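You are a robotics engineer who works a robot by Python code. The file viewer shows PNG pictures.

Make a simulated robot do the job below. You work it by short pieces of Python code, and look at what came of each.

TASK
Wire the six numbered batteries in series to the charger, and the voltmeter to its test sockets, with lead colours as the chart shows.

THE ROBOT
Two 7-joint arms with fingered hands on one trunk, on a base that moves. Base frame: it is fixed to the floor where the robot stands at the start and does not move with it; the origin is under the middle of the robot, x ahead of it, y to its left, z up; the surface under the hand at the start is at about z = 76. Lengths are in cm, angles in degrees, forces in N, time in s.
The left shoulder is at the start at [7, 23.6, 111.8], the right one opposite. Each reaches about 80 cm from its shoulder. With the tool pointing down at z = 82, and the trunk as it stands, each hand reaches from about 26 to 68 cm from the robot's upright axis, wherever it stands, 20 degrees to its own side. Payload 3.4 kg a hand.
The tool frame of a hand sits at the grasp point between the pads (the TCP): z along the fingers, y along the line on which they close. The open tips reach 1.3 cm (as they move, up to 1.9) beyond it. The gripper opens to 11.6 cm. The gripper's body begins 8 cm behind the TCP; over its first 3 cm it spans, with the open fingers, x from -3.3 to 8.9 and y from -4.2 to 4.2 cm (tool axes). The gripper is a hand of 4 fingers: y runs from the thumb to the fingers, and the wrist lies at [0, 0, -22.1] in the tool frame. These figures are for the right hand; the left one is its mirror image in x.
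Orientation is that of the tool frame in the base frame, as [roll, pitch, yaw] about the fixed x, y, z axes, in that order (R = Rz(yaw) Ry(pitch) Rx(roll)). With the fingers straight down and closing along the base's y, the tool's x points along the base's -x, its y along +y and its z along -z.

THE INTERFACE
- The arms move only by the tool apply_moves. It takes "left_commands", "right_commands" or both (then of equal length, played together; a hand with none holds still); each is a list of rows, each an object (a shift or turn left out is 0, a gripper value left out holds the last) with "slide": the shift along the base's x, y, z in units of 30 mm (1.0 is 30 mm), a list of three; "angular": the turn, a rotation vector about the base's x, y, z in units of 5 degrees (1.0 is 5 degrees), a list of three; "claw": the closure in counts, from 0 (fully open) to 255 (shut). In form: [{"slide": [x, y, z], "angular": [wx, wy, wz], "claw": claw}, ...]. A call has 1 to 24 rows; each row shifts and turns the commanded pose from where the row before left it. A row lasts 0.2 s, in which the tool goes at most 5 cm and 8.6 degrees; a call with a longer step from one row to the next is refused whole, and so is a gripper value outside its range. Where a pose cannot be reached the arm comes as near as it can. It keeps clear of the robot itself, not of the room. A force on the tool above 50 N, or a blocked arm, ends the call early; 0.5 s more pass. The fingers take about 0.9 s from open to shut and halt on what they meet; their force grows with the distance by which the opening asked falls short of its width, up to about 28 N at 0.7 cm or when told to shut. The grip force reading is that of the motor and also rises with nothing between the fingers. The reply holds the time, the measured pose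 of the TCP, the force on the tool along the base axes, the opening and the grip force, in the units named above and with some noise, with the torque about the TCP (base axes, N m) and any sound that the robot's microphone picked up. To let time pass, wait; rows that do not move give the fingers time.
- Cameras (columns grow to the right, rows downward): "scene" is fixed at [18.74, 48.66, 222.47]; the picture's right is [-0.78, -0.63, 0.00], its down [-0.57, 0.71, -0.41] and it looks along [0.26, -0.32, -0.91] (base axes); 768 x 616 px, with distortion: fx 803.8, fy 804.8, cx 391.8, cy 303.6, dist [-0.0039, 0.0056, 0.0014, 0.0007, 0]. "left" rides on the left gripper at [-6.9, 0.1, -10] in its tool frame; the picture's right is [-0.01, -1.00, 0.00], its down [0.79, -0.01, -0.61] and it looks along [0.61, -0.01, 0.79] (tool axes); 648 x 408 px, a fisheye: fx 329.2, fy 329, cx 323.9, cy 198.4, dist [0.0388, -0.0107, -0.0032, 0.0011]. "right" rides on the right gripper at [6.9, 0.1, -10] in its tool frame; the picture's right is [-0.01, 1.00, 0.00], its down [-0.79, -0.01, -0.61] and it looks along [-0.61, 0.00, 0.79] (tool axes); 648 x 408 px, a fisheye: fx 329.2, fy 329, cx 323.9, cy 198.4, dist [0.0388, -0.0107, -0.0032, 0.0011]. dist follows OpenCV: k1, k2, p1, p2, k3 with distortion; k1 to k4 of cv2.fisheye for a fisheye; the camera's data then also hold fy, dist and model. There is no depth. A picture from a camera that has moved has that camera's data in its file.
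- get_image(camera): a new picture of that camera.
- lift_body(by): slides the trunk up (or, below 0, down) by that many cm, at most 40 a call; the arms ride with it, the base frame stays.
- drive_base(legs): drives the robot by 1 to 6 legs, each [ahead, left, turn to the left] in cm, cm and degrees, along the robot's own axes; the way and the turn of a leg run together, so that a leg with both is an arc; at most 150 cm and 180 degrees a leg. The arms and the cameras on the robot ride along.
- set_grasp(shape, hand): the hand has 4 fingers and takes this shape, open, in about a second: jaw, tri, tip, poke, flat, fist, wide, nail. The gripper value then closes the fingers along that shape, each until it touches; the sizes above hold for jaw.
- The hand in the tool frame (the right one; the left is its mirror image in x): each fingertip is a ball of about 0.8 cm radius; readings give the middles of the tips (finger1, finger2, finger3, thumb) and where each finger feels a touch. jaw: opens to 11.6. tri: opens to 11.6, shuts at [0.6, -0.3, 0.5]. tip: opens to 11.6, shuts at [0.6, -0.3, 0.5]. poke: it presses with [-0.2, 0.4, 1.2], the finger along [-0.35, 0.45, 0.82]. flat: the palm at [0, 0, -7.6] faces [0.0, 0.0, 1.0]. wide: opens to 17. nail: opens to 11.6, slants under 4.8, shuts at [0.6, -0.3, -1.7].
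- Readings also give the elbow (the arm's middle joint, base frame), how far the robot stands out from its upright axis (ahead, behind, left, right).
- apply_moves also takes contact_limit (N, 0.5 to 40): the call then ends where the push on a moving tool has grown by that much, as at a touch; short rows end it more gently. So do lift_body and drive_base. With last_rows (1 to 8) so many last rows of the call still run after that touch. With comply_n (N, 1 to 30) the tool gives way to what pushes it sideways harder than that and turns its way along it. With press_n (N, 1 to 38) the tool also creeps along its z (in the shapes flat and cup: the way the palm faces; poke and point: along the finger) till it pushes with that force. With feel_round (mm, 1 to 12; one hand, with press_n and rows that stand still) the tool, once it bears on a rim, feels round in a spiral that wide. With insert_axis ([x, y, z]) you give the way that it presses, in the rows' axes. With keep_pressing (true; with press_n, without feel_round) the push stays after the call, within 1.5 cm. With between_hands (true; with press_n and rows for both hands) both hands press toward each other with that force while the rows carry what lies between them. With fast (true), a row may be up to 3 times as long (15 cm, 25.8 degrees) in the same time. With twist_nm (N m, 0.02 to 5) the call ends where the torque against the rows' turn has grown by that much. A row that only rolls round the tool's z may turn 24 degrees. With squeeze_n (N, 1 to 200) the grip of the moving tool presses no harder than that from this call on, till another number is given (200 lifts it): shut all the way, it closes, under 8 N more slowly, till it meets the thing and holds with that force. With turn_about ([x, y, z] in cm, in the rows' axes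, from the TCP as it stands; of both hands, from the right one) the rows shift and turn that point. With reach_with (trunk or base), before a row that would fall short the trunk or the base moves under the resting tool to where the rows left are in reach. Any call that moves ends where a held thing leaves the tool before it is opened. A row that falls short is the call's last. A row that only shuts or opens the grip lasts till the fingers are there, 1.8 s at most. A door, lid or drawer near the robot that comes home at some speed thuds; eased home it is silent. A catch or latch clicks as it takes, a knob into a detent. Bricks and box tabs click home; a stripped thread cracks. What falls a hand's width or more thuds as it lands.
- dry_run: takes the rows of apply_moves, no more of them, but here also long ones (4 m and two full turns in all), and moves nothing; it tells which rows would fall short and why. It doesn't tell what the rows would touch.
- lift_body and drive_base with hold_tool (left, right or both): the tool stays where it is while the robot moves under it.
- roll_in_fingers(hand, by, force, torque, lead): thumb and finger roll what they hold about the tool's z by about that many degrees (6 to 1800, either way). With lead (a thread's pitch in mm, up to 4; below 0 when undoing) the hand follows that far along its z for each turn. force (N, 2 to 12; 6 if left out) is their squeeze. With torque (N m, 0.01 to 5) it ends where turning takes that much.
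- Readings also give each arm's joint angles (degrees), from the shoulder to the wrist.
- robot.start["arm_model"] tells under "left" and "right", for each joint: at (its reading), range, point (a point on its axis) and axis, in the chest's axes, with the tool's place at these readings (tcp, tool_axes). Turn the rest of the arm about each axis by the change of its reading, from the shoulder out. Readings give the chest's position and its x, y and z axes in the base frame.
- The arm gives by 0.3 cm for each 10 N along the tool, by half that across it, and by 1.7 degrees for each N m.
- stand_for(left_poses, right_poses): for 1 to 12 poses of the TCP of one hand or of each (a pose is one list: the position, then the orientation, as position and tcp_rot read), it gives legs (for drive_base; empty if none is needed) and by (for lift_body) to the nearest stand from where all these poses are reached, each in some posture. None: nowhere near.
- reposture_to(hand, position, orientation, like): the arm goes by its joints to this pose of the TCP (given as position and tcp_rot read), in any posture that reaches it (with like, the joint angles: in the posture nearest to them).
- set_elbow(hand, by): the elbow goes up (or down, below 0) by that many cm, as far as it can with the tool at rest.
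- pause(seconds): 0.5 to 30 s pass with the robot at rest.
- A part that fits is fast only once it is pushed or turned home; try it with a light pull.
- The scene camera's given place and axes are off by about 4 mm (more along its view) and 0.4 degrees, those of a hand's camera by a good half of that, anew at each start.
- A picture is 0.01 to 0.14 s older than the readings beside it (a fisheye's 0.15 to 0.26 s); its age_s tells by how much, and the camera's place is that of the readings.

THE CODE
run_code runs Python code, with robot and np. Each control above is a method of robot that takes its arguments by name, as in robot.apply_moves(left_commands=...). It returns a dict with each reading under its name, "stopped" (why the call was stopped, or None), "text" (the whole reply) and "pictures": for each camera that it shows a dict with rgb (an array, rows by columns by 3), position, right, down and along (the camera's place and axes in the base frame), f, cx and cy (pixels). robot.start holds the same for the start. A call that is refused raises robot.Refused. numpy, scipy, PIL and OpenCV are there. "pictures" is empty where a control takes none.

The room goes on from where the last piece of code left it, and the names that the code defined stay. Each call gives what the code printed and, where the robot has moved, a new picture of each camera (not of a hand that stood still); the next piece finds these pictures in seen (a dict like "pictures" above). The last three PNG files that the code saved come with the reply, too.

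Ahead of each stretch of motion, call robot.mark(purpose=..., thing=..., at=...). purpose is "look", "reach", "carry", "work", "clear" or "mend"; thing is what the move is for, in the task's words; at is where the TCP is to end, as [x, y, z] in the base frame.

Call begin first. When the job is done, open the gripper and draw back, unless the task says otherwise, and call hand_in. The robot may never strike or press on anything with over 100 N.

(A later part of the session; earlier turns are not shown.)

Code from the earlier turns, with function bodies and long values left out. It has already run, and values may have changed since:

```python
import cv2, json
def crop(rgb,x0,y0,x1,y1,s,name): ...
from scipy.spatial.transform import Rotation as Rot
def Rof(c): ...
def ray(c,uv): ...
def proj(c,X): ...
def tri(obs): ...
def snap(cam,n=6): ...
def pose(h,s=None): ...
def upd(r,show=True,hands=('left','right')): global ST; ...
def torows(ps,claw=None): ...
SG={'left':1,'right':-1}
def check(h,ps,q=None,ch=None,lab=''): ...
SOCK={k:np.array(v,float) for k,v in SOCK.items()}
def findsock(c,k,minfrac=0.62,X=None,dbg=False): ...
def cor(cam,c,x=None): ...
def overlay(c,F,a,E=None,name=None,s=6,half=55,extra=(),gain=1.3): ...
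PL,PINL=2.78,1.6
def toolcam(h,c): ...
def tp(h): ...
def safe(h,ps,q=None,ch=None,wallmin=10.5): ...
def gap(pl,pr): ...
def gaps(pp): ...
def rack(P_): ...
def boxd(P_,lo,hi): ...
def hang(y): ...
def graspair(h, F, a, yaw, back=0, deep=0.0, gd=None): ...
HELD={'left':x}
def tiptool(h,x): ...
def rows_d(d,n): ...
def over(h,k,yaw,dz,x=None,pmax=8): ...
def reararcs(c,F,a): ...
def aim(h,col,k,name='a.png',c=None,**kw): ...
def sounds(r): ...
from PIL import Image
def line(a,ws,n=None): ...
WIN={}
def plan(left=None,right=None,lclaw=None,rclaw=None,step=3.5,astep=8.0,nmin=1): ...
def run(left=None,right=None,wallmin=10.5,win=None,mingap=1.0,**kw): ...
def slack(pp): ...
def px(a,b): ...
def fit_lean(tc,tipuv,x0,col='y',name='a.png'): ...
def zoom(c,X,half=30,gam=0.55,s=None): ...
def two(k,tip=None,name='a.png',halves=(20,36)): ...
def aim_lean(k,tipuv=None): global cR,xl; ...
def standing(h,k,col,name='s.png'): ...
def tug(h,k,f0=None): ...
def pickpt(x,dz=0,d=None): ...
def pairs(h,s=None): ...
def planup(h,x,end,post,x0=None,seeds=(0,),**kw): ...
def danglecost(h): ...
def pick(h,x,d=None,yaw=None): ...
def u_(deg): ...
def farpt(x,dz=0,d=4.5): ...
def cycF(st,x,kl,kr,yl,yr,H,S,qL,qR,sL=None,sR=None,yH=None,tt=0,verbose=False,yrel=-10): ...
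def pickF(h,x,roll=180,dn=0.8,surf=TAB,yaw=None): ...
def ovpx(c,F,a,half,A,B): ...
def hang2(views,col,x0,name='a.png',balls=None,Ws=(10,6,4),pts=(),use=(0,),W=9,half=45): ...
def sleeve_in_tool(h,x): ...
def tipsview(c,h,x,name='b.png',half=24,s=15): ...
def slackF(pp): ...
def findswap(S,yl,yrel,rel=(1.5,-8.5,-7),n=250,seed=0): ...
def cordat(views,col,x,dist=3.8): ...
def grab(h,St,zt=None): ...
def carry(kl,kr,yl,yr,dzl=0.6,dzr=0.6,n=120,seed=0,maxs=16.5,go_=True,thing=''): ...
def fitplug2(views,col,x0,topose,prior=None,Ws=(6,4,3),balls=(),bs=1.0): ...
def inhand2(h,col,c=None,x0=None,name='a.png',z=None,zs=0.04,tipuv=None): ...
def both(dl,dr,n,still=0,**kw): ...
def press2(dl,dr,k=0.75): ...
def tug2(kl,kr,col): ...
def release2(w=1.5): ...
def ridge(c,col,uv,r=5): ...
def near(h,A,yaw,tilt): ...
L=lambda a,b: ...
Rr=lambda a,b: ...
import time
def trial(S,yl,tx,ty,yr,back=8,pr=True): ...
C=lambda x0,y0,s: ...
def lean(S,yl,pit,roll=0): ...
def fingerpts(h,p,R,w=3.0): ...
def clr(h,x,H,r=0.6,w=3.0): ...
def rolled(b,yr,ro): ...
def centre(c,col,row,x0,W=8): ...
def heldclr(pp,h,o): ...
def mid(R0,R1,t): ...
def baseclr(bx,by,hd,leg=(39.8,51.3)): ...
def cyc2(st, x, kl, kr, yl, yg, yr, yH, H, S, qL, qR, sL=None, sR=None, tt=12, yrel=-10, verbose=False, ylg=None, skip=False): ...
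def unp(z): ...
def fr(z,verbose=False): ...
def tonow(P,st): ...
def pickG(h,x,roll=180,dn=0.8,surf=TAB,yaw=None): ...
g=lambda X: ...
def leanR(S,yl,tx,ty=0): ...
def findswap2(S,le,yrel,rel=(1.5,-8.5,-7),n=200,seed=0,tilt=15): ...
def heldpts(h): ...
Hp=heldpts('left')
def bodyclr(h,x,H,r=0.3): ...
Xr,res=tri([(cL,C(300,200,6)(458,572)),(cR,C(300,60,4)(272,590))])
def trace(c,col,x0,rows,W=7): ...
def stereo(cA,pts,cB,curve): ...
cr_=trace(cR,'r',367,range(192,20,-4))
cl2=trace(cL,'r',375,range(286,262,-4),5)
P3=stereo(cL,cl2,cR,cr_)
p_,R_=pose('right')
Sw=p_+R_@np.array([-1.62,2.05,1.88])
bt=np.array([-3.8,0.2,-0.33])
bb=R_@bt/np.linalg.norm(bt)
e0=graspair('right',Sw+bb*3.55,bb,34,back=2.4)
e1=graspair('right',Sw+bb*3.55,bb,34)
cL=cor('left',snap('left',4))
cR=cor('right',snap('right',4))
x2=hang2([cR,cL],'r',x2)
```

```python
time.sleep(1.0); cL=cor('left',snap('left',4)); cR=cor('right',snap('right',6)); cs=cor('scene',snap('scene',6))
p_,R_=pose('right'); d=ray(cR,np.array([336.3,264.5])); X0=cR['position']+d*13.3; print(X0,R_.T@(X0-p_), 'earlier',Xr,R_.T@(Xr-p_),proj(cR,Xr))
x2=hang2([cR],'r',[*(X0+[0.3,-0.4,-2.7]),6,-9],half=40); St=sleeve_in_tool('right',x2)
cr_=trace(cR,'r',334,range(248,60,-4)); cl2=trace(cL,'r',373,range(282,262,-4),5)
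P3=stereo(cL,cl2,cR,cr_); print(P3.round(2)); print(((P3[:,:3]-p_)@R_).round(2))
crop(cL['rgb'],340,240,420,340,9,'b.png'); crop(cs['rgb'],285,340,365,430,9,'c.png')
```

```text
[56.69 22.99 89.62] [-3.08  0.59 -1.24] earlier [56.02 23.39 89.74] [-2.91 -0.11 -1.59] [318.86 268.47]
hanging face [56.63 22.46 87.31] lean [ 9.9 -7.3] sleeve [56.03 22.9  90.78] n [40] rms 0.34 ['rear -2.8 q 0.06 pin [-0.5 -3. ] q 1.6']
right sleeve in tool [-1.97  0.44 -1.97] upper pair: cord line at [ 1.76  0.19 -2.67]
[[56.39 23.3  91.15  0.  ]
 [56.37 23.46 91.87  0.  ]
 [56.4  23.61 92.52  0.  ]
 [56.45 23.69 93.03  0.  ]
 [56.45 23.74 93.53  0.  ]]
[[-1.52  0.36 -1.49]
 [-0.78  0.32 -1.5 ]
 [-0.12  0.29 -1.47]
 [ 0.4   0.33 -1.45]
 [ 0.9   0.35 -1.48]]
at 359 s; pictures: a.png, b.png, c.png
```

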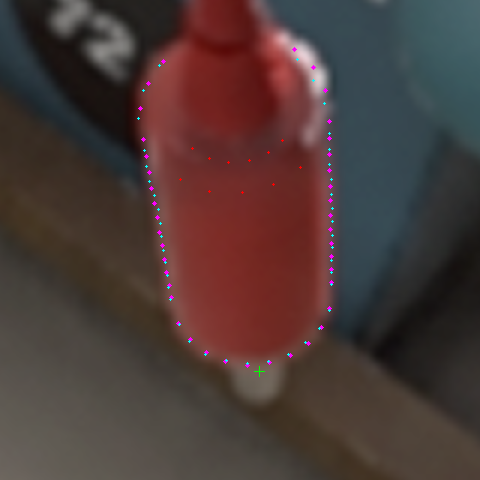

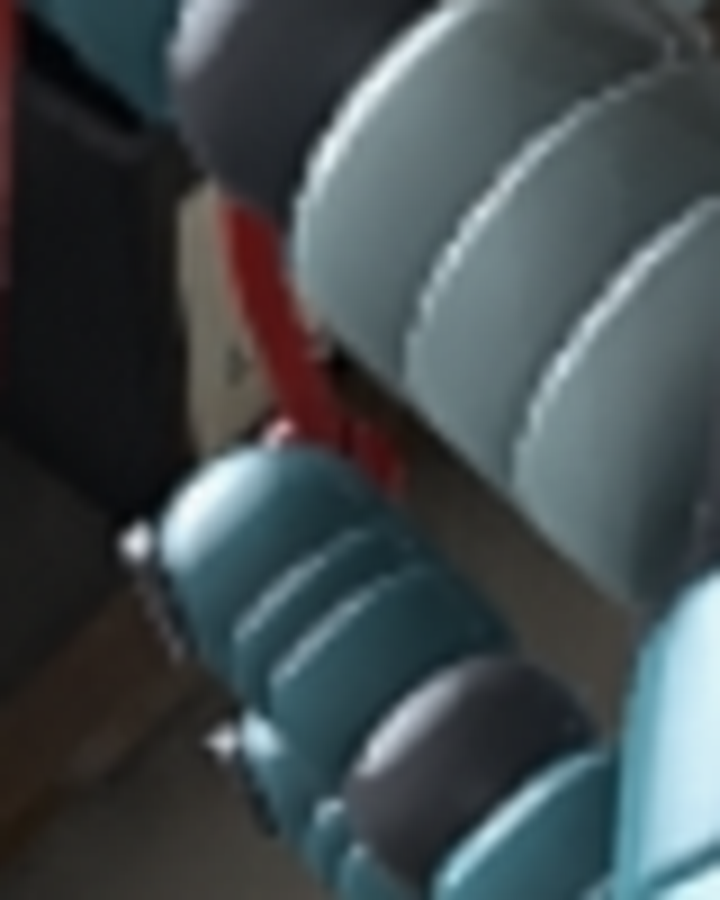

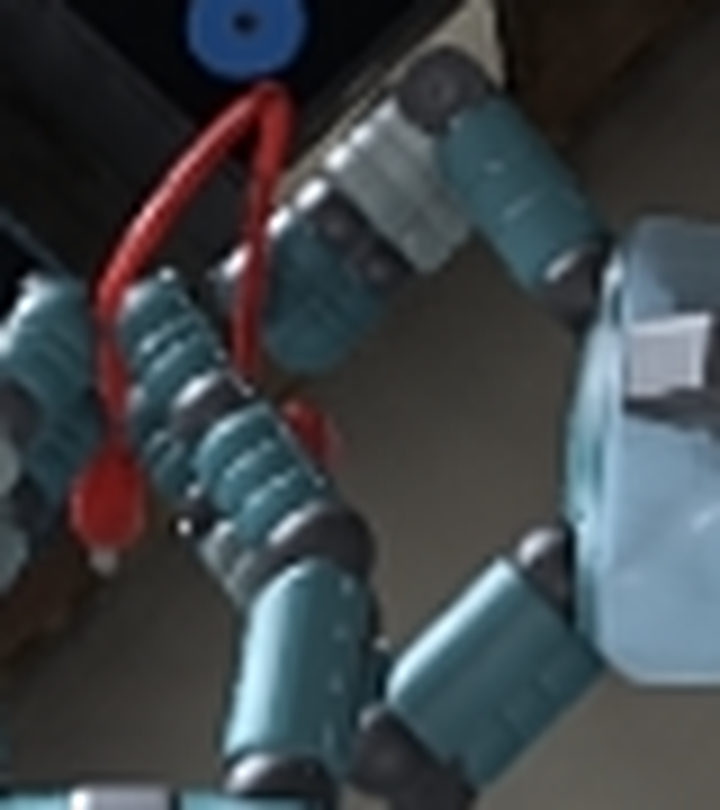

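```python
def ontoolz(c,uv,h,z):
    p_,R_=pose(h); o=R_.T@(c['position']-p_); d=R_.T@ray(c,np.array(uv,float)); return o+d*(z-o[2])/d[2]
St=ontoolz(cR,proj(cR,hang(x2)[0]-hang(x2)[1]*3.55)+[0,0.5],'right',-1.5); print(St)
r=grab('right',St,zt=-1.72)
HELD['right'],tc=inhand2('right','r',x0=[3.5,0,-1.72,0,8],name='a.png'); HELD['left'],tc=inhand2('left','r',x0=HELD['left'])
```

```text
[-2.51  0.46 -1.5 ]
moved [ 0.43 -0.36 -0.56] (1.62, 1.7) [None, [-1.87, 0.29, -1.73], [-1.97, -0.38, -1.63], None] [[1.84, 0.94, -1.64], [-1.94, 0.8, -1.72], [-1.84, -0.82, -1.71], [1.95, -0.76, -1.63]] []
right in hand: d 3.44 y 0.09 z -1.68 yaw -1.6 pitch 4.6 tip [-6.92 -0.06 -1.27] n 29 rms 0.33 bias 0.61 rear shift 1.0 q 0.45 pin off [-0.25  1.5 ] q 1.8
left in hand: d 3.48 y -0.19 z 0.53 yaw 0.6 pitch -8.1 tip [ 6.92 -0.13 -0.19] n 29 rms 0.08 bias 0.58 rear shift 0.0 q 0.25 pin off [0.75 0.75] q 2.0
at 361 s; pictures: scene, right
```

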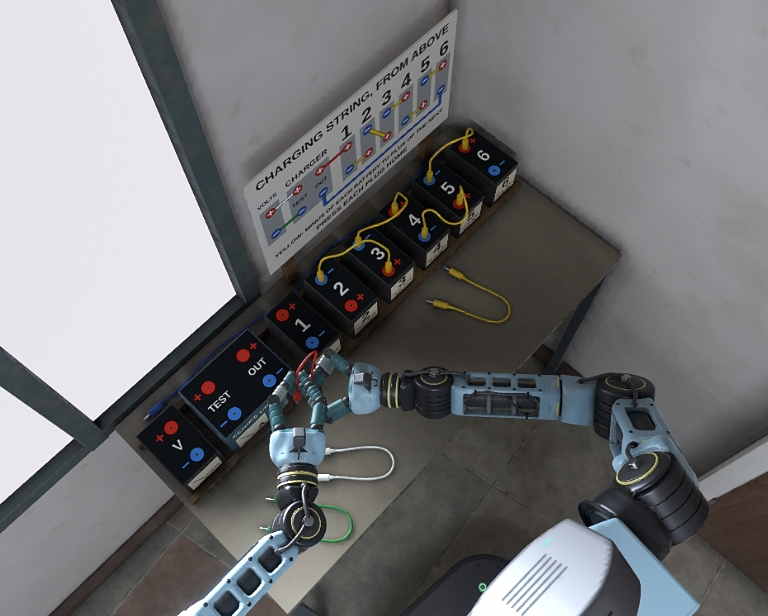

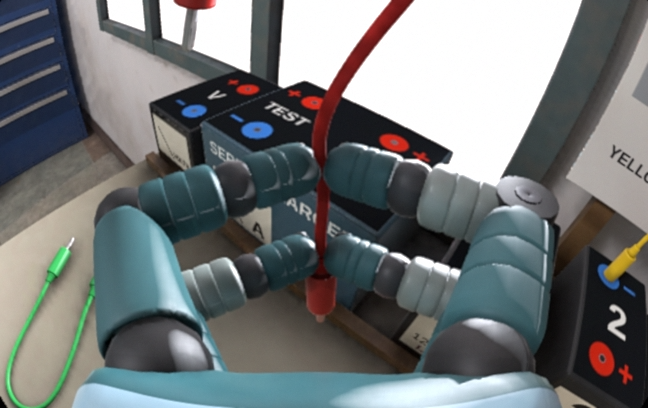

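```python
def camat(h,p,rot,tcam):
    R=Rot.from_euler('xyz',rot,degrees=True).as_matrix(); c=dict(tcam); c['position']=np.array(p)+R@tcam['position']
    for k in ('right','down','along'): c[k]=R@tcam[k]
    return c
def intool(c,uv,p,rot,y):
    R=Rot.from_euler('xyz',rot,degrees=True).as_matrix(); o=R.T@(c['position']-p); d=R.T@ray(c,np.array(uv,float)); return (o+d*(y-o[1])/d[1]).round(1)
c1=camat('left',[55.32,27.16,103.3],[119,80.5,70.7],tc)
for y in (-2,-1.2,0,1.2):
    print(y,[intool(c1,np.array(uv)/2,[58.94,16.6,93.56],[179.9,-15.1,-11.8],y) for uv in [(962,178),(985,168),(1045,212),(990,310),(925,272),(1000,0),(990,110)]])
c2=camat('left',[43.34,36.85,93.07],[58.7,90,14.4],tc)
for y in (-2,-1.2,0,1.2):
    print(y,[intool(c2,np.array(uv),[52,22.94,84.76],[180,-7.9,-16.4],y) for uv in [(418,43),(440,42),(448,48),(446,85),(437,93),(415,86)]])
```

```text
-2 [array([ -3.9,  -2. , -12.9]), array([ -4.3,  -2. , -13.4]), array([ -5.9,  -2. , -13.4]), array([ -5.9,  -2. , -10.5]), array([ -4. ,  -2. , -10.2]), array([ -3.4,  -2. , -16.8]), array([ -4. ,  -2. , -14.6])]
-1.2 [array([ -3.6,  -1.2, -12.4]), array([ -4.1,  -1.2, -13. ]), array([ -5.7,  -1.2, -12.9]), array([-5.7, -1.2, -9.8]), array([-3.7, -1.2, -9.5]), array([ -3.1,  -1.2, -16.6]), array([ -3.7,  -1.2, -14.3])]
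0 [array([ -3.2,   0. , -11.7]), array([ -3.6,   0. , -12.3]), array([ -5.4,   0. , -12.3]), array([-5.4,  0. , -8.9]), array([-3.3,  0. , -8.5]), array([ -2.6,   0. , -16.2]), array([ -3.2,   0. , -13.7])]
1.2 [array([ -2.7,   1.2, -11. ]), array([ -3.2,   1.2, -11.7]), array([ -5.2,   1.2, -11.6]), array([-5.1,  1.2, -7.9]), array([-2.8,  1.2, -7.5]), array([ -2.1,   1.2, -15.9]), array([ -2.8,   1.2, -13.2])]
-2 [array([ -5. ,  -2. , -12.7]), array([ -6.6,  -2. , -13.3]), array([ -7.2,  -2. , -13.2]), array([ -7.7,  -2. , -11.3]), array([ -7.3,  -2. , -10.6]), array([ -5.5,  -2. , -10.2])]
-1.2 [array([ -4.2,  -1.2, -12.4]), array([ -5.9,  -1.2, -13.1]), array([ -6.5,  -1.2, -13. ]), array([ -7.1,  -1.2, -10.9]), array([ -6.6,  -1.2, -10.2]), array([-4.8, -1.2, -9.7])]
0 [array([ -3. ,   0. , -11.9]), array([ -4.8,   0. , -12.7]), array([ -5.5,  -0. , -12.6]), array([ -6.2,   0. , -10.4]), array([-5.6,  0. , -9.5]), array([-3.6,  0. , -9. ])]
1.2 [array([ -1.8,   1.2, -11.5]), array([ -3.8,   1.2, -12.3]), array([ -4.5,   1.2, -12.2]), array([-5.2,  1.2, -9.8]), array([-4.7,  1.2, -8.9]), array([-2.5,  1.2, -8.4])]
at 361 s; pictures: none, as the robot has not moved
```

```python
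def boxpts(h,p,R): return np.array([p+R@np.array([SG[h]*5.7,y,z]) for y in (-1.1,1.1) for z in (-9.5,-11,-13)])
def rackd(P_):
    Q=rack(P_); d=[boxd(Q,[60.4,25,70],[73,55,86.0])]
    for k in ('1-','2+','3+','4-','5+','6-'):
        q=rack(SOCK[k][None])[0]; d.append(boxd(Q,[q[0]-2,q[1]-3.4,70],[q[0]+10,q[1]+3.4,85]))
    return float(np.min(d))
print(rack(np.array([SOCK['O-'],SOCK['O+'],SOCK['1-'],SOCK['V-']])))
pl=np.array([[71.41,5.29,z] for z in np.arange(85,97,1.)])
for yl,yr,pm in [(-18,28,4),(-22,28,4),(-15,32,5),(-25,25,3),(-10,36,6)]:
    eL=over('left','O+',yl,-1.9,pmax=pm); eR=over('right','1+',yr,-1.9)
    print(yl,yr,'gap %.1f'%gap(eL,eR),'box %.1f %.1f'%(rackd(boxpts('left',*eL)),rackd(boxpts('right',*eR))),'2- plug',clr('right',eR,pl,w=0.2),clr('right',eR,pl,w=1.5)); check('left',line(pose('left'),[eL])); check('right',line(pose('right'),[eR]))
```

```text
[[62.67 31.97 86.01]
 [69.68 31.97 86.02]
 [62.7  21.35 85.02]
 [62.64 49.66 84.  ]]
-18 28 gap 0.5 box 0.0 0.1 2- plug 1.8 1.8
 left q [  61    5 -106   49  -44  -55 -136] elb [ 36.  55. 106.] elb zmin 106 wall(elb,wrist) 97.9 77.7 wrist zmin 90 margin 13 err 0.0 dq 18
 right q [ 52   9 -54  27 -11  29 142] elb [ 26.   7. 105.] elb zmin 100 wall(elb,wrist) 39.2 50.9 wrist zmin 92 margin 25 err 0.0 dq 22
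-22 28 gap 1.0 box 0.0 0.1 2- plug 1.8 1.8
 left q [  62    7 -106   51  -48  -52 -133] elb [ 37.  56. 106.] elb zmin 106 wall(elb,wrist) 99.1 79.2 wrist zmin 90 margin 14 err 0.0 dq 17
 right q [ 52   9 -54  27 -11  29 142] elb [ 26.   7. 105.] elb zmin 100 wall(elb,wrist) 39.2 50.9 wrist zmin 92 margin 25 err 0.0 dq 22
-15 32 gap 0.5 box 0.0 0.2 2- plug 1.8 1.8
 left q [  60    2 -106   46  -43  -58 -137] elb [ 36.  53. 106.] elb zmin 106 wall(elb,wrist) 96.7 76.6 wrist zmin 89 margin 13 err 0.0 dq 20
 right q [ 57   5 -58  15 -10  39 143] elb [ 28.   8. 106.] elb zmin 100 wall(elb,wrist) 39.0 49.8 wrist zmin 92 margin 13 err 0.3 dq 29
-25 25 gap 1.1 box 0.0 0.0 2- plug 1.8 1.8
 left q [  63    9 -106   53  -50  -49 -131] elb [ 37.  57. 107.] elb zmin 107 wall(elb,wrist) 100.0 80.3 wrist zmin 90 margin 14 err 0.0 dq 16
 right q [ 49  10 -50  33 -12  23 140] elb [ 25.   6. 104.] elb zmin 100 wall(elb,wrist) 39.3 51.9 wrist zmin 92 margin 31 err 0.0 dq 18
-10 36 gap 0.4 box 0.0 0.1 2- plug 1.7 1.7
 left q [  59   -2 -105   41  -40  -61 -138] elb [ 35.  51. 105.] elb zmin 105 wall(elb,wrist) 94.5 74.6 wrist zmin 89 margin 13 err 0.0 dq 24
 right q [ 58   7 -62  16  -9  42 146] elb [ 28.   8. 106.] elb zmin 100 wall(elb,wrist) 38.9 48.8 wrist zmin 92 margin 14 err 1.1 dq 23
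at 361 s; pictures: none, as the robot has not moved
```

```python
tR=cor('right',toolcam('right',snap('right',1))); tL=cor('left',toolcam('left',snap('left',1)))
def onx(c,uv,x): d=ray(c,np.array(uv,float)); return (c['position']+d*(x-c['position'][0])/d[0]).round(1)
print('right knuckle',onx(tR,(527,196),2.9),onx(tR,(557,215),1.9),'left',onx(tL,(175,182),-2.9),onx(tL,(138,195),-1.9),onx(tL,(110,290),-1.9),onx(tL,(545,290),-1.9),onx(tR,(96,270),1.9))
for yl,pm in [(-18,4),(-22,4),(-26,4),(-22,2),(-26,2)]:
    eL=over('left','O+',yl,-1.7,pmax=pm); B=boxpts('left',*eL); print(yl,pm,rack(B)[[0,3]].round(2).tolist())
```

```text
right knuckle [ 2.9  5.  -4.5] [ 1.9  6.7 -4. ] left [-2.9  3.3 -4. ] [-1.9  5.  -3.2] [-1.9  4.2 -6.3] [-1.9 -4.5 -6.2] [ 1.9 -5.1 -5.9]
-18 4 [[60.34, 33.19, 84.9], [60.85, 35.33, 84.87]]
-22 4 [[60.45, 33.84, 84.9], [61.1, 35.94, 84.87]]
-26 4 [[60.6, 34.48, 84.9], [61.4, 36.53, 84.87]]
-22 2 [[60.47, 33.83, 85.22], [61.13, 35.93, 85.2]]
-26 2 [[60.63, 34.47, 85.22], [61.42, 36.52, 85.2]]
at 361 s; pictures: none, as the robot has not moved
```

```python
eL=over('left','O+',-20,0.6,pmax=4); eR=over('right','1+',26,0.6); pR,RR=pose('right'); pL,RL=pose('left')
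Wr=[(pR+[2,-3.5,2.6],mid(RR,eR[1],0.3)),(eR[0]+[-5,0,2.4],mid(RR,eR[1],0.8)),(eR[0]+[0,0,1.8],eR[1]),eR]
Wl=[((pL+eL[0])/2+[0,1.5,2.5],mid(RL,eL[1],0.5)),(eL[0]+[0,0,2],eL[1]),eL]; win={'left':(0.1,1)}
WIN.update(win); out,pp,n=plan(Wl,Wr,step=2.3,astep=5.5); WIN.clear()
print(n,'gap',gaps(pp).round(1),'slack',slack(pp).round(1),'held',heldclr(pp,'left','right'),[clr('right',x,pl,w=0.2) for x in pp['right']],sep='\n'); print(np.array([x[0]+x[1]@tiptool('right',HELD['right']) for x in pp['right']]).round(1).tolist()); safe('left',pp['left']); safe('right',pp['right'])
print(robot.dry_run(right_commands=torows(pp['right']+[(eR[0]-[0,0,2.8],eR[1])]))['text'][:100])
```

```text
11
gap
[4.2 4.5 3.  2.4 2.4 2.5 2.3 2.2 2.  1.6 0.7 0.6]
slack
[11.7 11.2 10.5 10.6 11.1 11.7 11.8 11.8 11.6 11.1 10.7 10.6]
held
[2.7 2.6 3.9 5.1 5.8 6.7 7.  7.2 7.1 6.8 6.3 6.2]
[15.9, 14.5, 13.1, 11.5, 9.7, 7.8, 6.0, 4.2, 2.6, 1.8, 1.8, 1.8]
[[56.6, 22.5, 85.1], [57.4, 21.2, 86.1], [58.2, 19.8, 87.2], [59.5, 18.8, 87.7], [61.2, 18.0, 87.8], [62.9, 17.2, 87.8], [64.7, 16.5, 87.9], [66.4, 15.7, 88.0], [68.2, 15.3, 87.9], [70.1, 15.4, 87.7], [72.1, 15.5, 87.4], [72.2, 15.5, 85.6]]
 left q [  65   10 -106   58  -42  -55 -139] elb [ 38.  57. 108.] elb zmin 108 wall(elb,wrist) 100.0 78.5 wrist zmin 92 margin 10 err 0.0 dq 10
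 right q [ 51  15 -57  42  -8  19 143] elb [ 25.   4. 104.] elb zmin 100 wall(elb,wrist) 37.0 50.8 wrist zmin 94 margin 26 err 0.0 dq 10
every row is in reach
right fingertips at the last pose, as now bent (base frame): [[72.8, 15.1, 91.
at 361 s; pictures: scene
```

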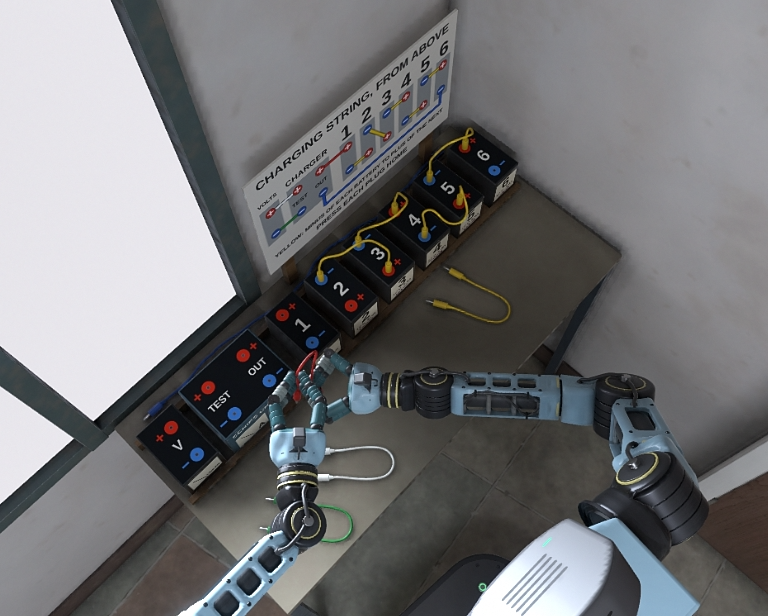

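```python
robot.mark(purpose='carry',thing='red lead to charger OUT plus and battery 1 plus',at=eL[0].round(1).tolist())
r=run(Wl,Wr,win=win,step=2.3,astep=5.5,still=3,mingap=0.3)
print(pairs('left'),pairs('right'))
dl,al=aim('left','r','O+','a.png'); dr,ar=aim('right','r','1+','b.png')
```

```text
left q [  65   10 -106   58  -42  -55 -139] elb [ 38.  57. 108.] elb zmin 108 wall(elb,wrist) 100.0 78.5 wrist zmin 92 margin 10 err 0.0 dq 10
 right q [ 51  15 -57  42  -8  19 143] elb [ 25.   4. 104.] elb zmin 100 wall(elb,wrist) 37.0 50.8 wrist zmin 94 margin 26 err 0.0 dq 10
 rows 11 hand gap 0.6
t 364.8 stopped: None
  left p [72.23, 26.33, 93.47] rot [-5.9, 86.1, -25.8] F [-0.6, 0.3, 0.9] T [-0.01, 0.0, -0.03] w 0.0 gf 14.8
     q [65.3, 9.1, -106.5, 56.9, -41.4, -54.7, -138.5] elb [37.66, 56.22, 107.72] tips [[-1.97, 0.98, 0.58], [1.93, 0.67, 0.44], [1.89, -1.01, 0.55], [-1.9, -0.76, 0.63]]
  right p [73.73, 16.57, 92.28] rot [160.5, -85.0, 45.3] F [0.0, -0.4, -0.3] T [-0.01, 0.01, 0.0] w 0.0 gf 15.3
     q [49.3, 15.2, -53.8, 43.1, -11.8, 18.5, 144.9] elb [24.49, 4.12, 103.71] tips [[1.84, 0.94, -1.64], [-1.94, 0.8, -1.72], [-1.84, -0.82, -1.71], [1.95, -0.76, -1.63]]
    left_mean force: [0.15, 0.04, -0.17]
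    left_touch: [-, [1.9, 0.27, 0.46], [1.89, -0.36, 0.52], -]
    right_mean force: [0.01, -0.17, -0.23]
    right_touch: [-, [-1.9, 0.35, -1.68], [-1.8, -0.33, -1.74], -]
    left joints allow a turn about the tool's z of: [50.0, -320.0]
    right joints allow a turn about the tool's z of: [50.0, -340.0]
    stands out: [75.4, 26.3, 32.6, 36.0]
    chest position: [2.24, 37.29, 119.93]
(1.68, 1.74) (1.62, 1.7)
left in hand: d 3.41 y -0.19 z 0.49 yaw 0.7 pitch -9.7 tip [ 6.84 -0.12 -0.35] n 29 rms 0.28 bias -0.19 rear shift 4.0 q 0.23 pin off [-1.25 -2.25] q 1.6
tip [72.17 26.11 86.77] axis [-0.09  0.04 -0.99] socket seen (array([72.1 , 26.06, 86.02]), 1.2, 0.97) map [72.08 26.12 86.02] => socket-tip [-0.07 -0.05 -0.75]
right in hand: d 3.24 y 0.15 z -1.68 yaw 6.5 pitch -90.0 tip [-1.9   0.15 -6.52] n 21 rms 1.34 bias -0.00 rear shift 1.0 q 0.14 pin off [ 2.5 -4. ] q 1.5
tip [67.67 13.52 90.76] axis [-0.9  -0.44  0.08] socket seen (array([72.02, 15.46, 85.02]), 1.2, 0.89) map [72.24 15.47 85.02] => socket-tip [ 4.35  1.94 -5.74]
at 365 s; pictures: scene, right, left, a.png, b.png
```

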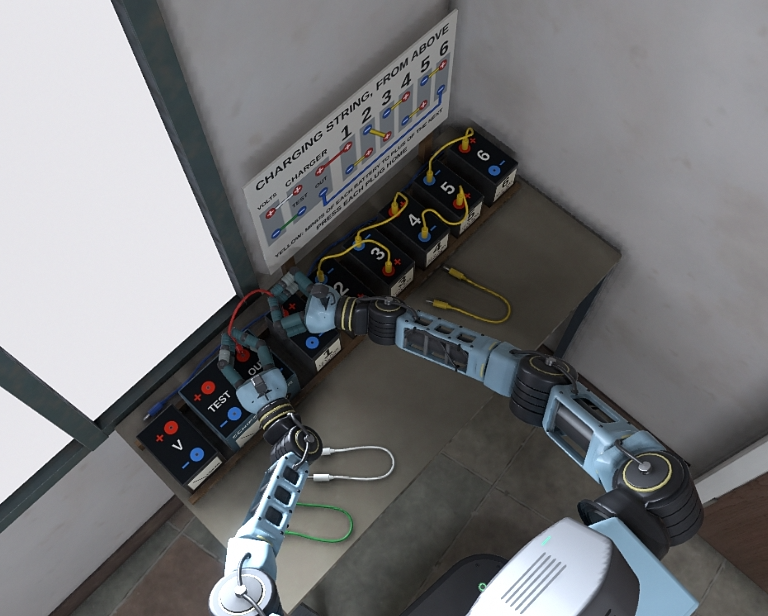

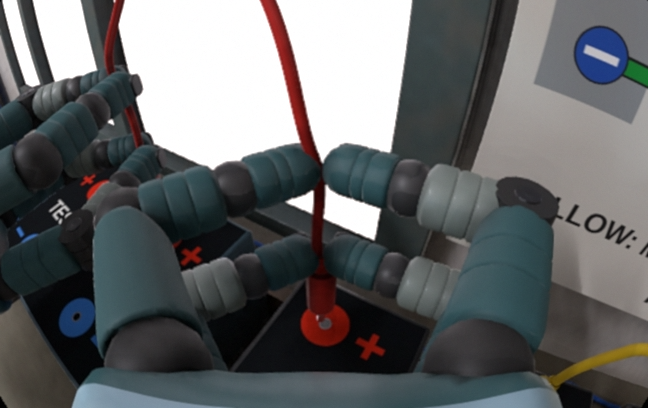

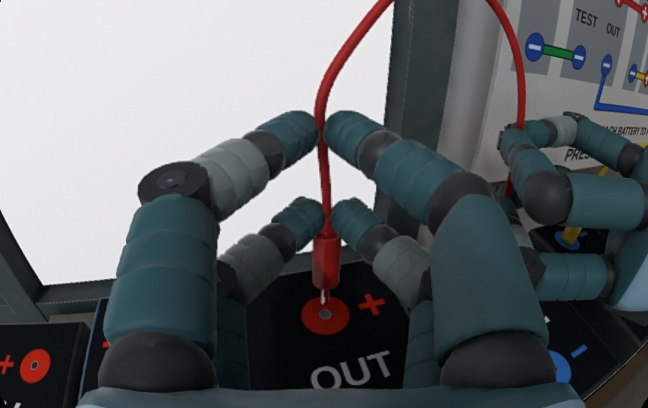

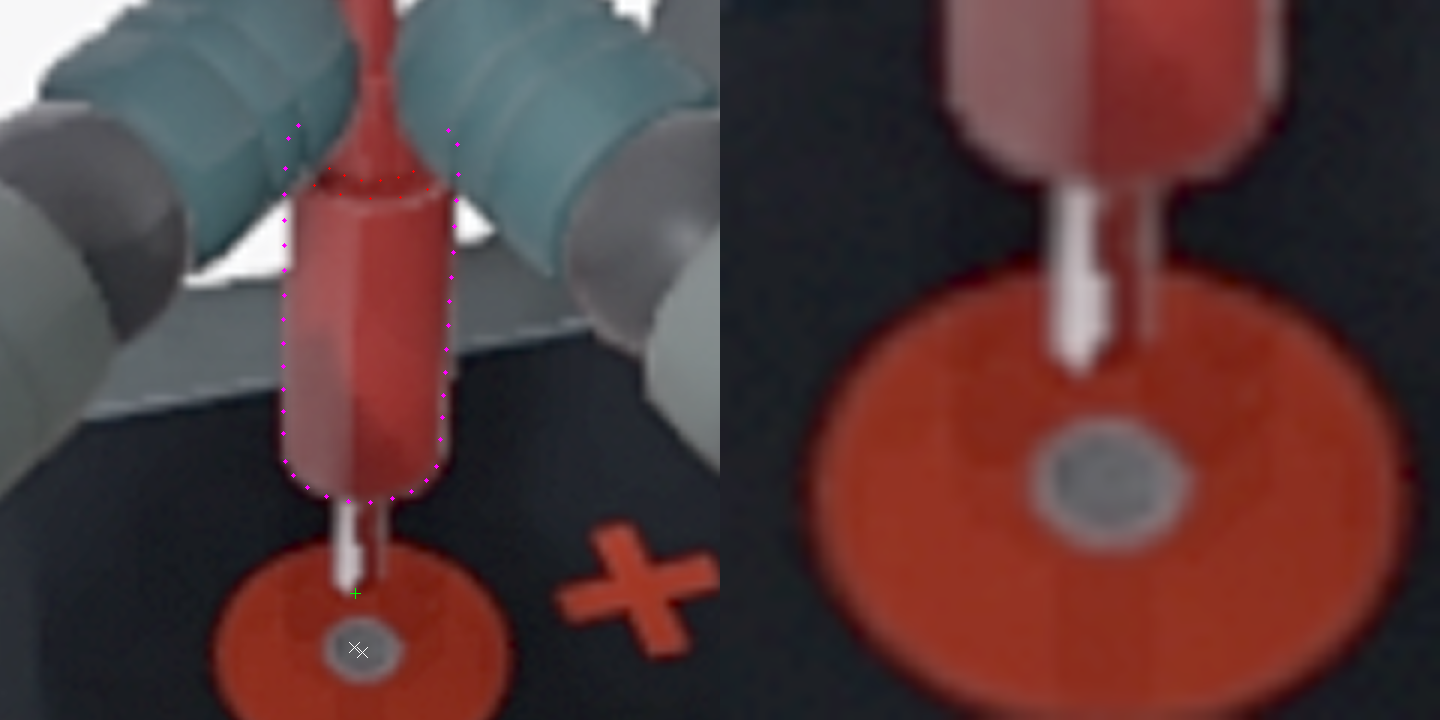

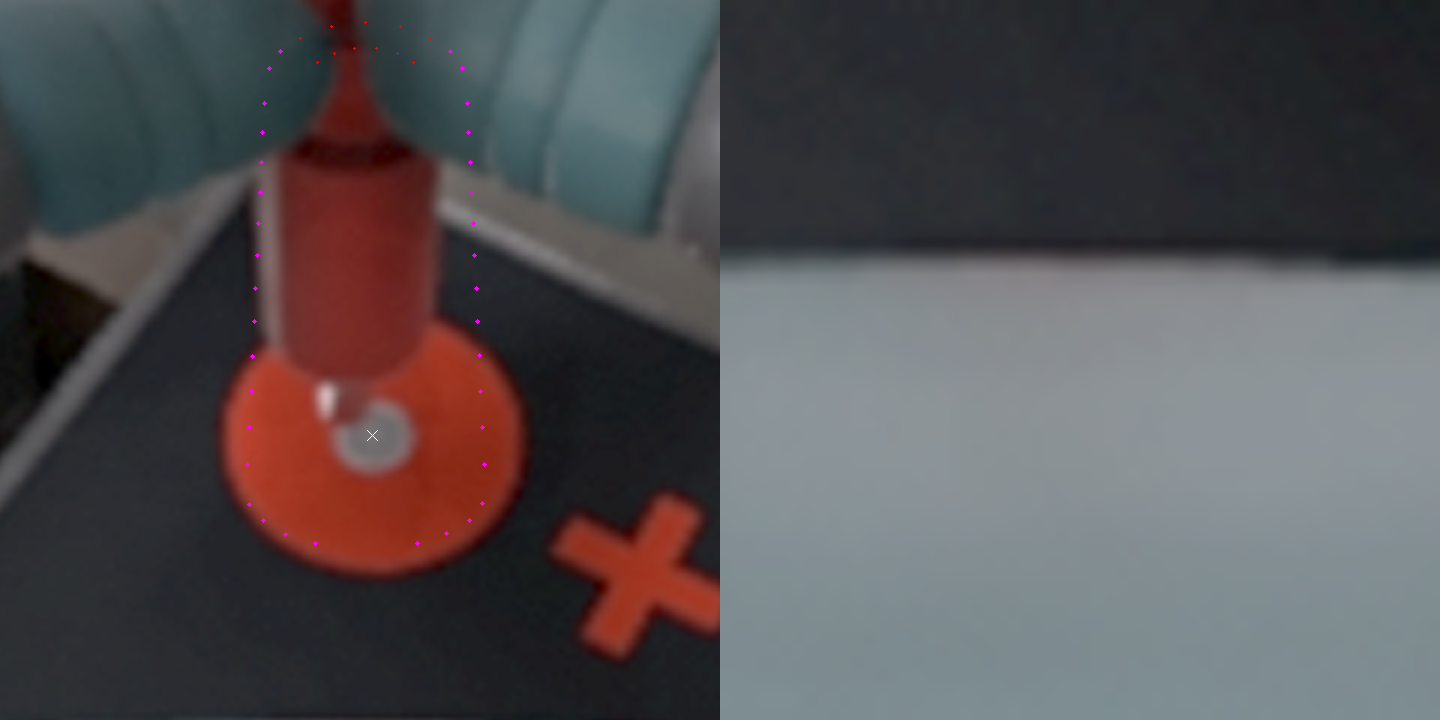

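```python
HELD['right']=np.array([3.44,0.09,-1.68,-1.6,4.6])
def aim0(h,k,name='a.png',x=None):
    c=snap(h,8); tc=cor(h,toolcam(h,c)); x=HELD[h] if x is None else x
    cw=cor(h,c); R=Rof(cw).T@Rof(tc); p=cw['position']-R@tc['position']
    F,a=tp(h)(x); F=p+R@F; a=R@a; tip=F+a*PINL
    f=findsock(cw,k,0.3); Xs=f[1] if f else SOCK[k]
    print('tip',tip,'axis',a,'socket seen',None if f is None else (f[1],round(float(f[2]),2),round(f[3],2)),'map',SOCK[k],'=> socket-tip',Xs-tip)
    im=overlay(cw,F,a,None,None,half=60,extra=[Xs,np.r_[tip[:2],Xs[2]]],gain=1.7)
    u0=proj(cw,F-a*0.8); x0=int(u0[0]-60); y0=int(u0[1]-60)
    for uv in proj(cw,reararcs(cw,F,a)[0][::2]): cv2.circle(im,tuple(int(round(v)) for v in (uv-[x0,y0]+0.5)*6-0.5),1,(255,255,0),-1)
    t=proj(cw,tip); raw=cv2.resize((255*(c['rgb']/255.)**0.55).astype(np.uint8)[max(0,int(t[1])-30):int(t[1])+30,int(t[0])-30:int(t[0])+30],(720,720),interpolation=cv2.INTER_CUBIC)
    if name: Image.fromarray(np.hstack([im,raw])).save(name)
    return Xs-tip,a
dr,ar=aim0('right','1+','b.png')
```

```text
tip [71.99 15.68 85.34] axis [ 0.  0. -1.] socket seen (array([72.02, 15.46, 85.02]), 1.2, 0.89) map [72.24 15.47 85.02] => socket-tip [ 0.03 -0.23 -0.32]
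at 365 s; pictures: b.png
```

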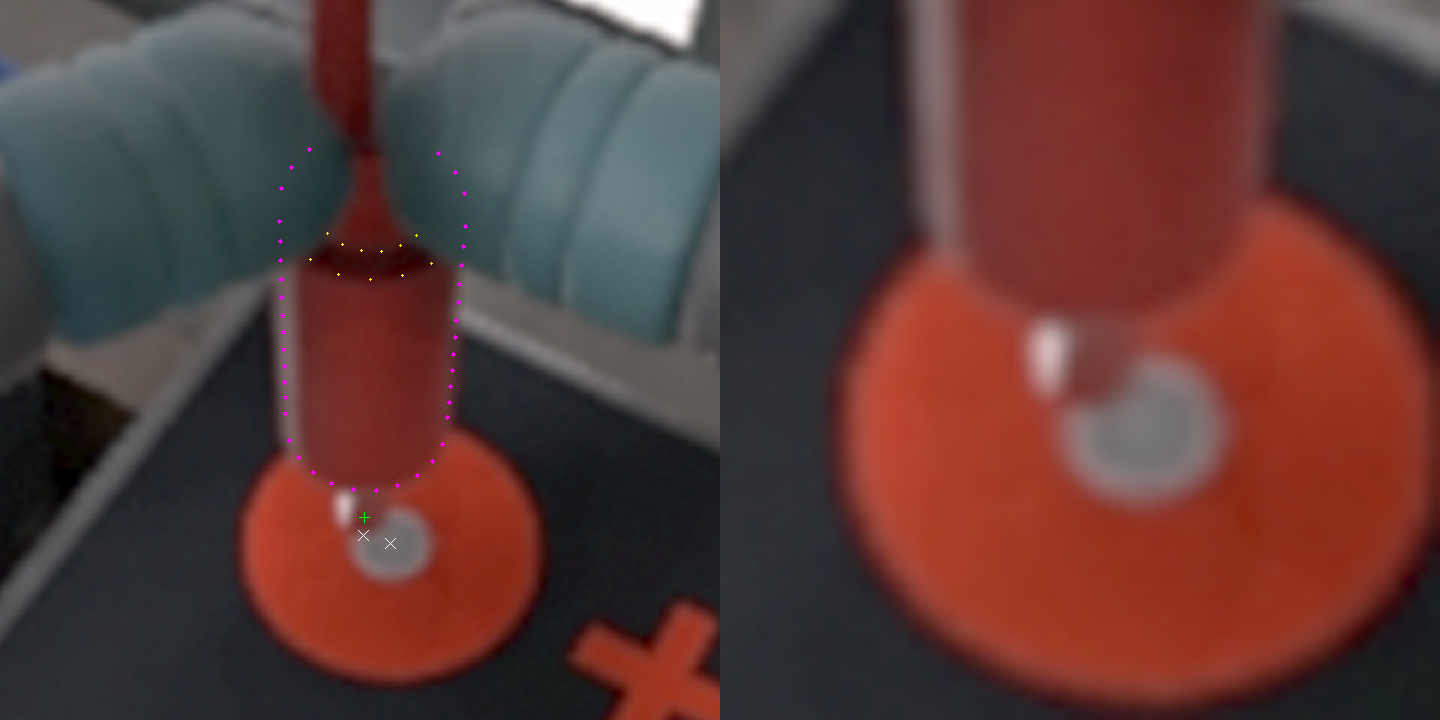

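```python
robot.mark(purpose='work',thing='press the red plugs into OUT plus and battery 1 plus',at=(pose('left')[0]+dl-[0,0,1.6]).round(1).tolist())
HELD['left']=np.array([3.45,-0.19,0.51,0.7,-8.8])
r=both([dl[0]*0.6,dl[1]*0.6,dl[2]+0.45],[dr[0],dr[1],0.05],2,3)
dl,al=aim0('left','O+','a.png'); dr,ar=aim0('right','1+','b.png')
```

```text
tip [72.16 26.18 86.38] axis [-0.08  0.04 -1.  ] socket seen (array([72.08, 26.13, 86.02]), 1.19, 1.0) map [72.08 26.12 86.02] => socket-tip [-0.08 -0.05 -0.36]
tip [72.07 15.48 85.51] axis [ 0. -0. -1.] socket seen (array([72.19, 15.4 , 85.02]), 1.21, 0.86) map [72.24 15.47 85.02] => socket-tip [ 0.11 -0.08 -0.49]
at 366 s; pictures: scene, a.png, b.png
```

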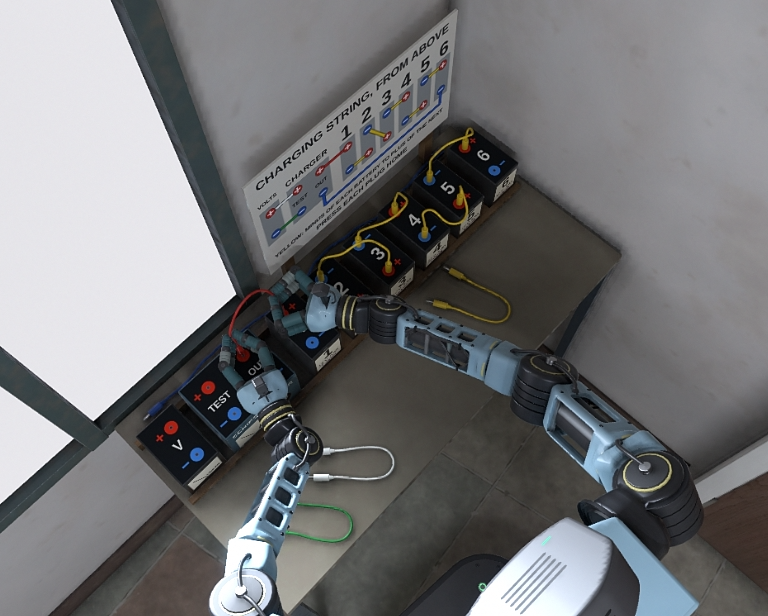

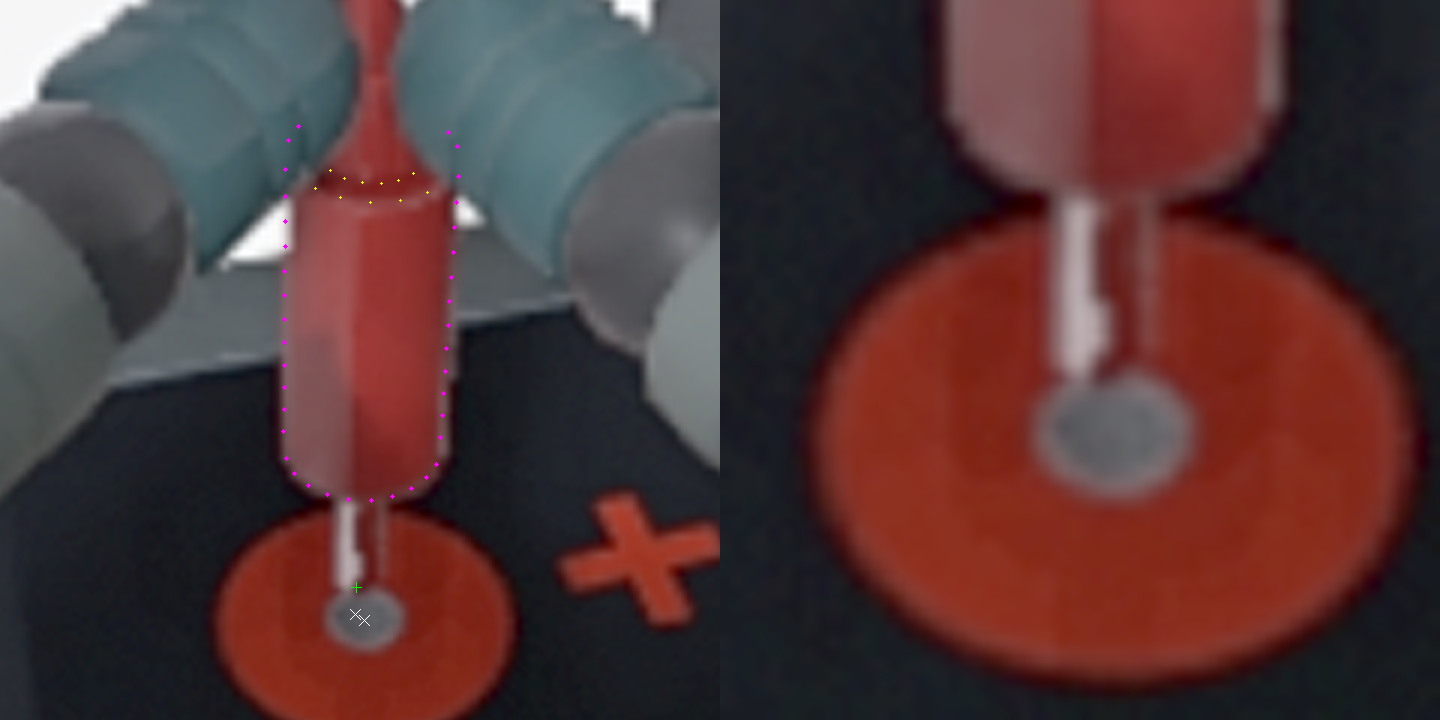

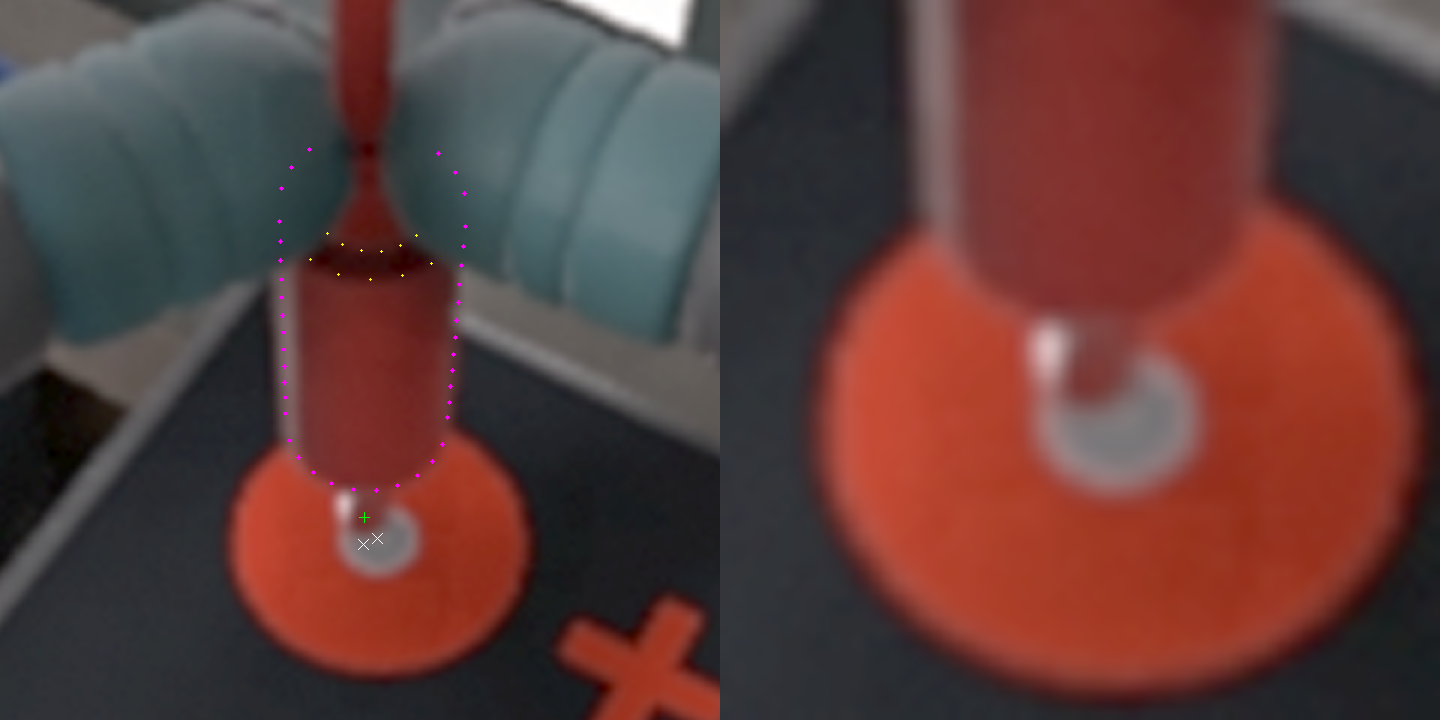

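```python
def press3(dl,dr,al=None,ar=None,dp=2.72):
    o={}
    for h,d,a in (('left',dl,al),('right',dr,ar)):
        if d is None: continue
        dri=np.zeros(2) if a is None else a[:2]*2.6
        o[h+'_commands']=rows_d([d[0],d[1],0],1)+rows_d([0,0,d[2]-0.35],3)+rows_d([dri[0],dri[1],0.35-dp],7)
    r=upd(robot.apply_moves(**o,contact_limit=23),False)
    print('press: z',r['left_position'][2],r['right_position'][2],'F',r['left_ft_force'],r['right_ft_force'],r['left_wrist_torque'],r['right_wrist_torque'],sounds(r),r['stopped'],pairs('left'),pairs('right')); return r
r=press3(np.array([-0.04,-0.02,dl[2]]),np.array([0.07,-0.09,dr[2]]),al,None)
```

```text
press: z 91.11 90.02 F [-0.7, 0.6, 18.7] [3.1, -2.6, 14.2] [-0.07, -0.12, -0.02] [-0.14, 0.15, 0.04] ['heard: snap, snap'] None (1.68, 1.74) (1.73, 1.7)
at 369 s; pictures: scene, right, left
```

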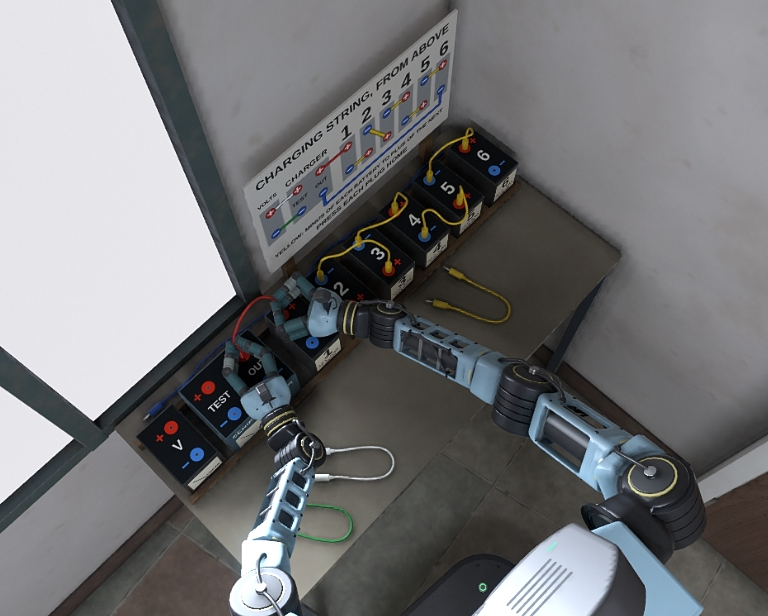

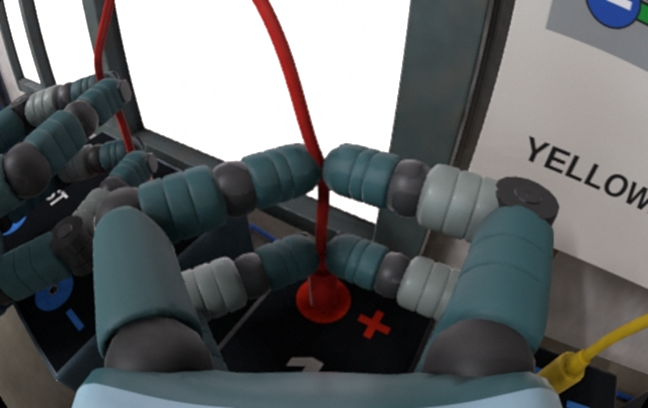

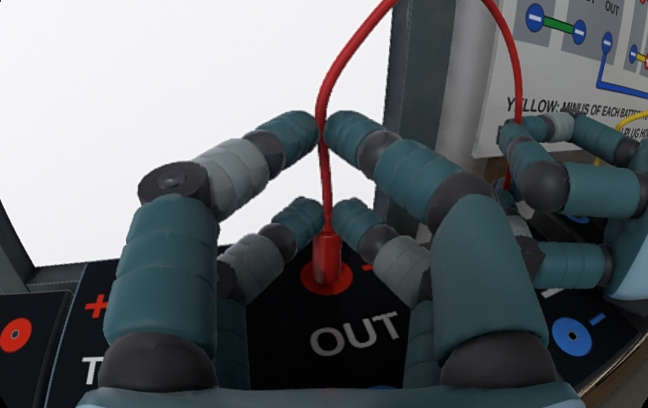

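```python
def tug3(ul,ur,kl,kr):
    r=both([0,0,ul],[0,0,ur],3,3); print('light pull',r['left_mean force'],r['right_mean force'],sounds(r),r['left_position'],r['right_position'])
    ims=[]
    for h,k in (('left',kl),('right',kr)):
        c=cor(h,snap(h,5)); f=findsock(c,k,0.3); X=SOCK[k]; im,_,fw=zoom(c,X+[0,0,1],half=45,s=8)
        ims.append(im)
    Image.fromarray(np.hstack(ims)).save('a.png'); return r
r=tug3(1.32,1.27,'O+','1+')
```

```text
light pull [-1.87, 0.19, -2.05] [-0.47, 0.44, -6.01] [] [71.94, 26.31, 91.33] [73.93, 16.32, 90.23]
at 370 s; pictures: scene, right, a.png
```

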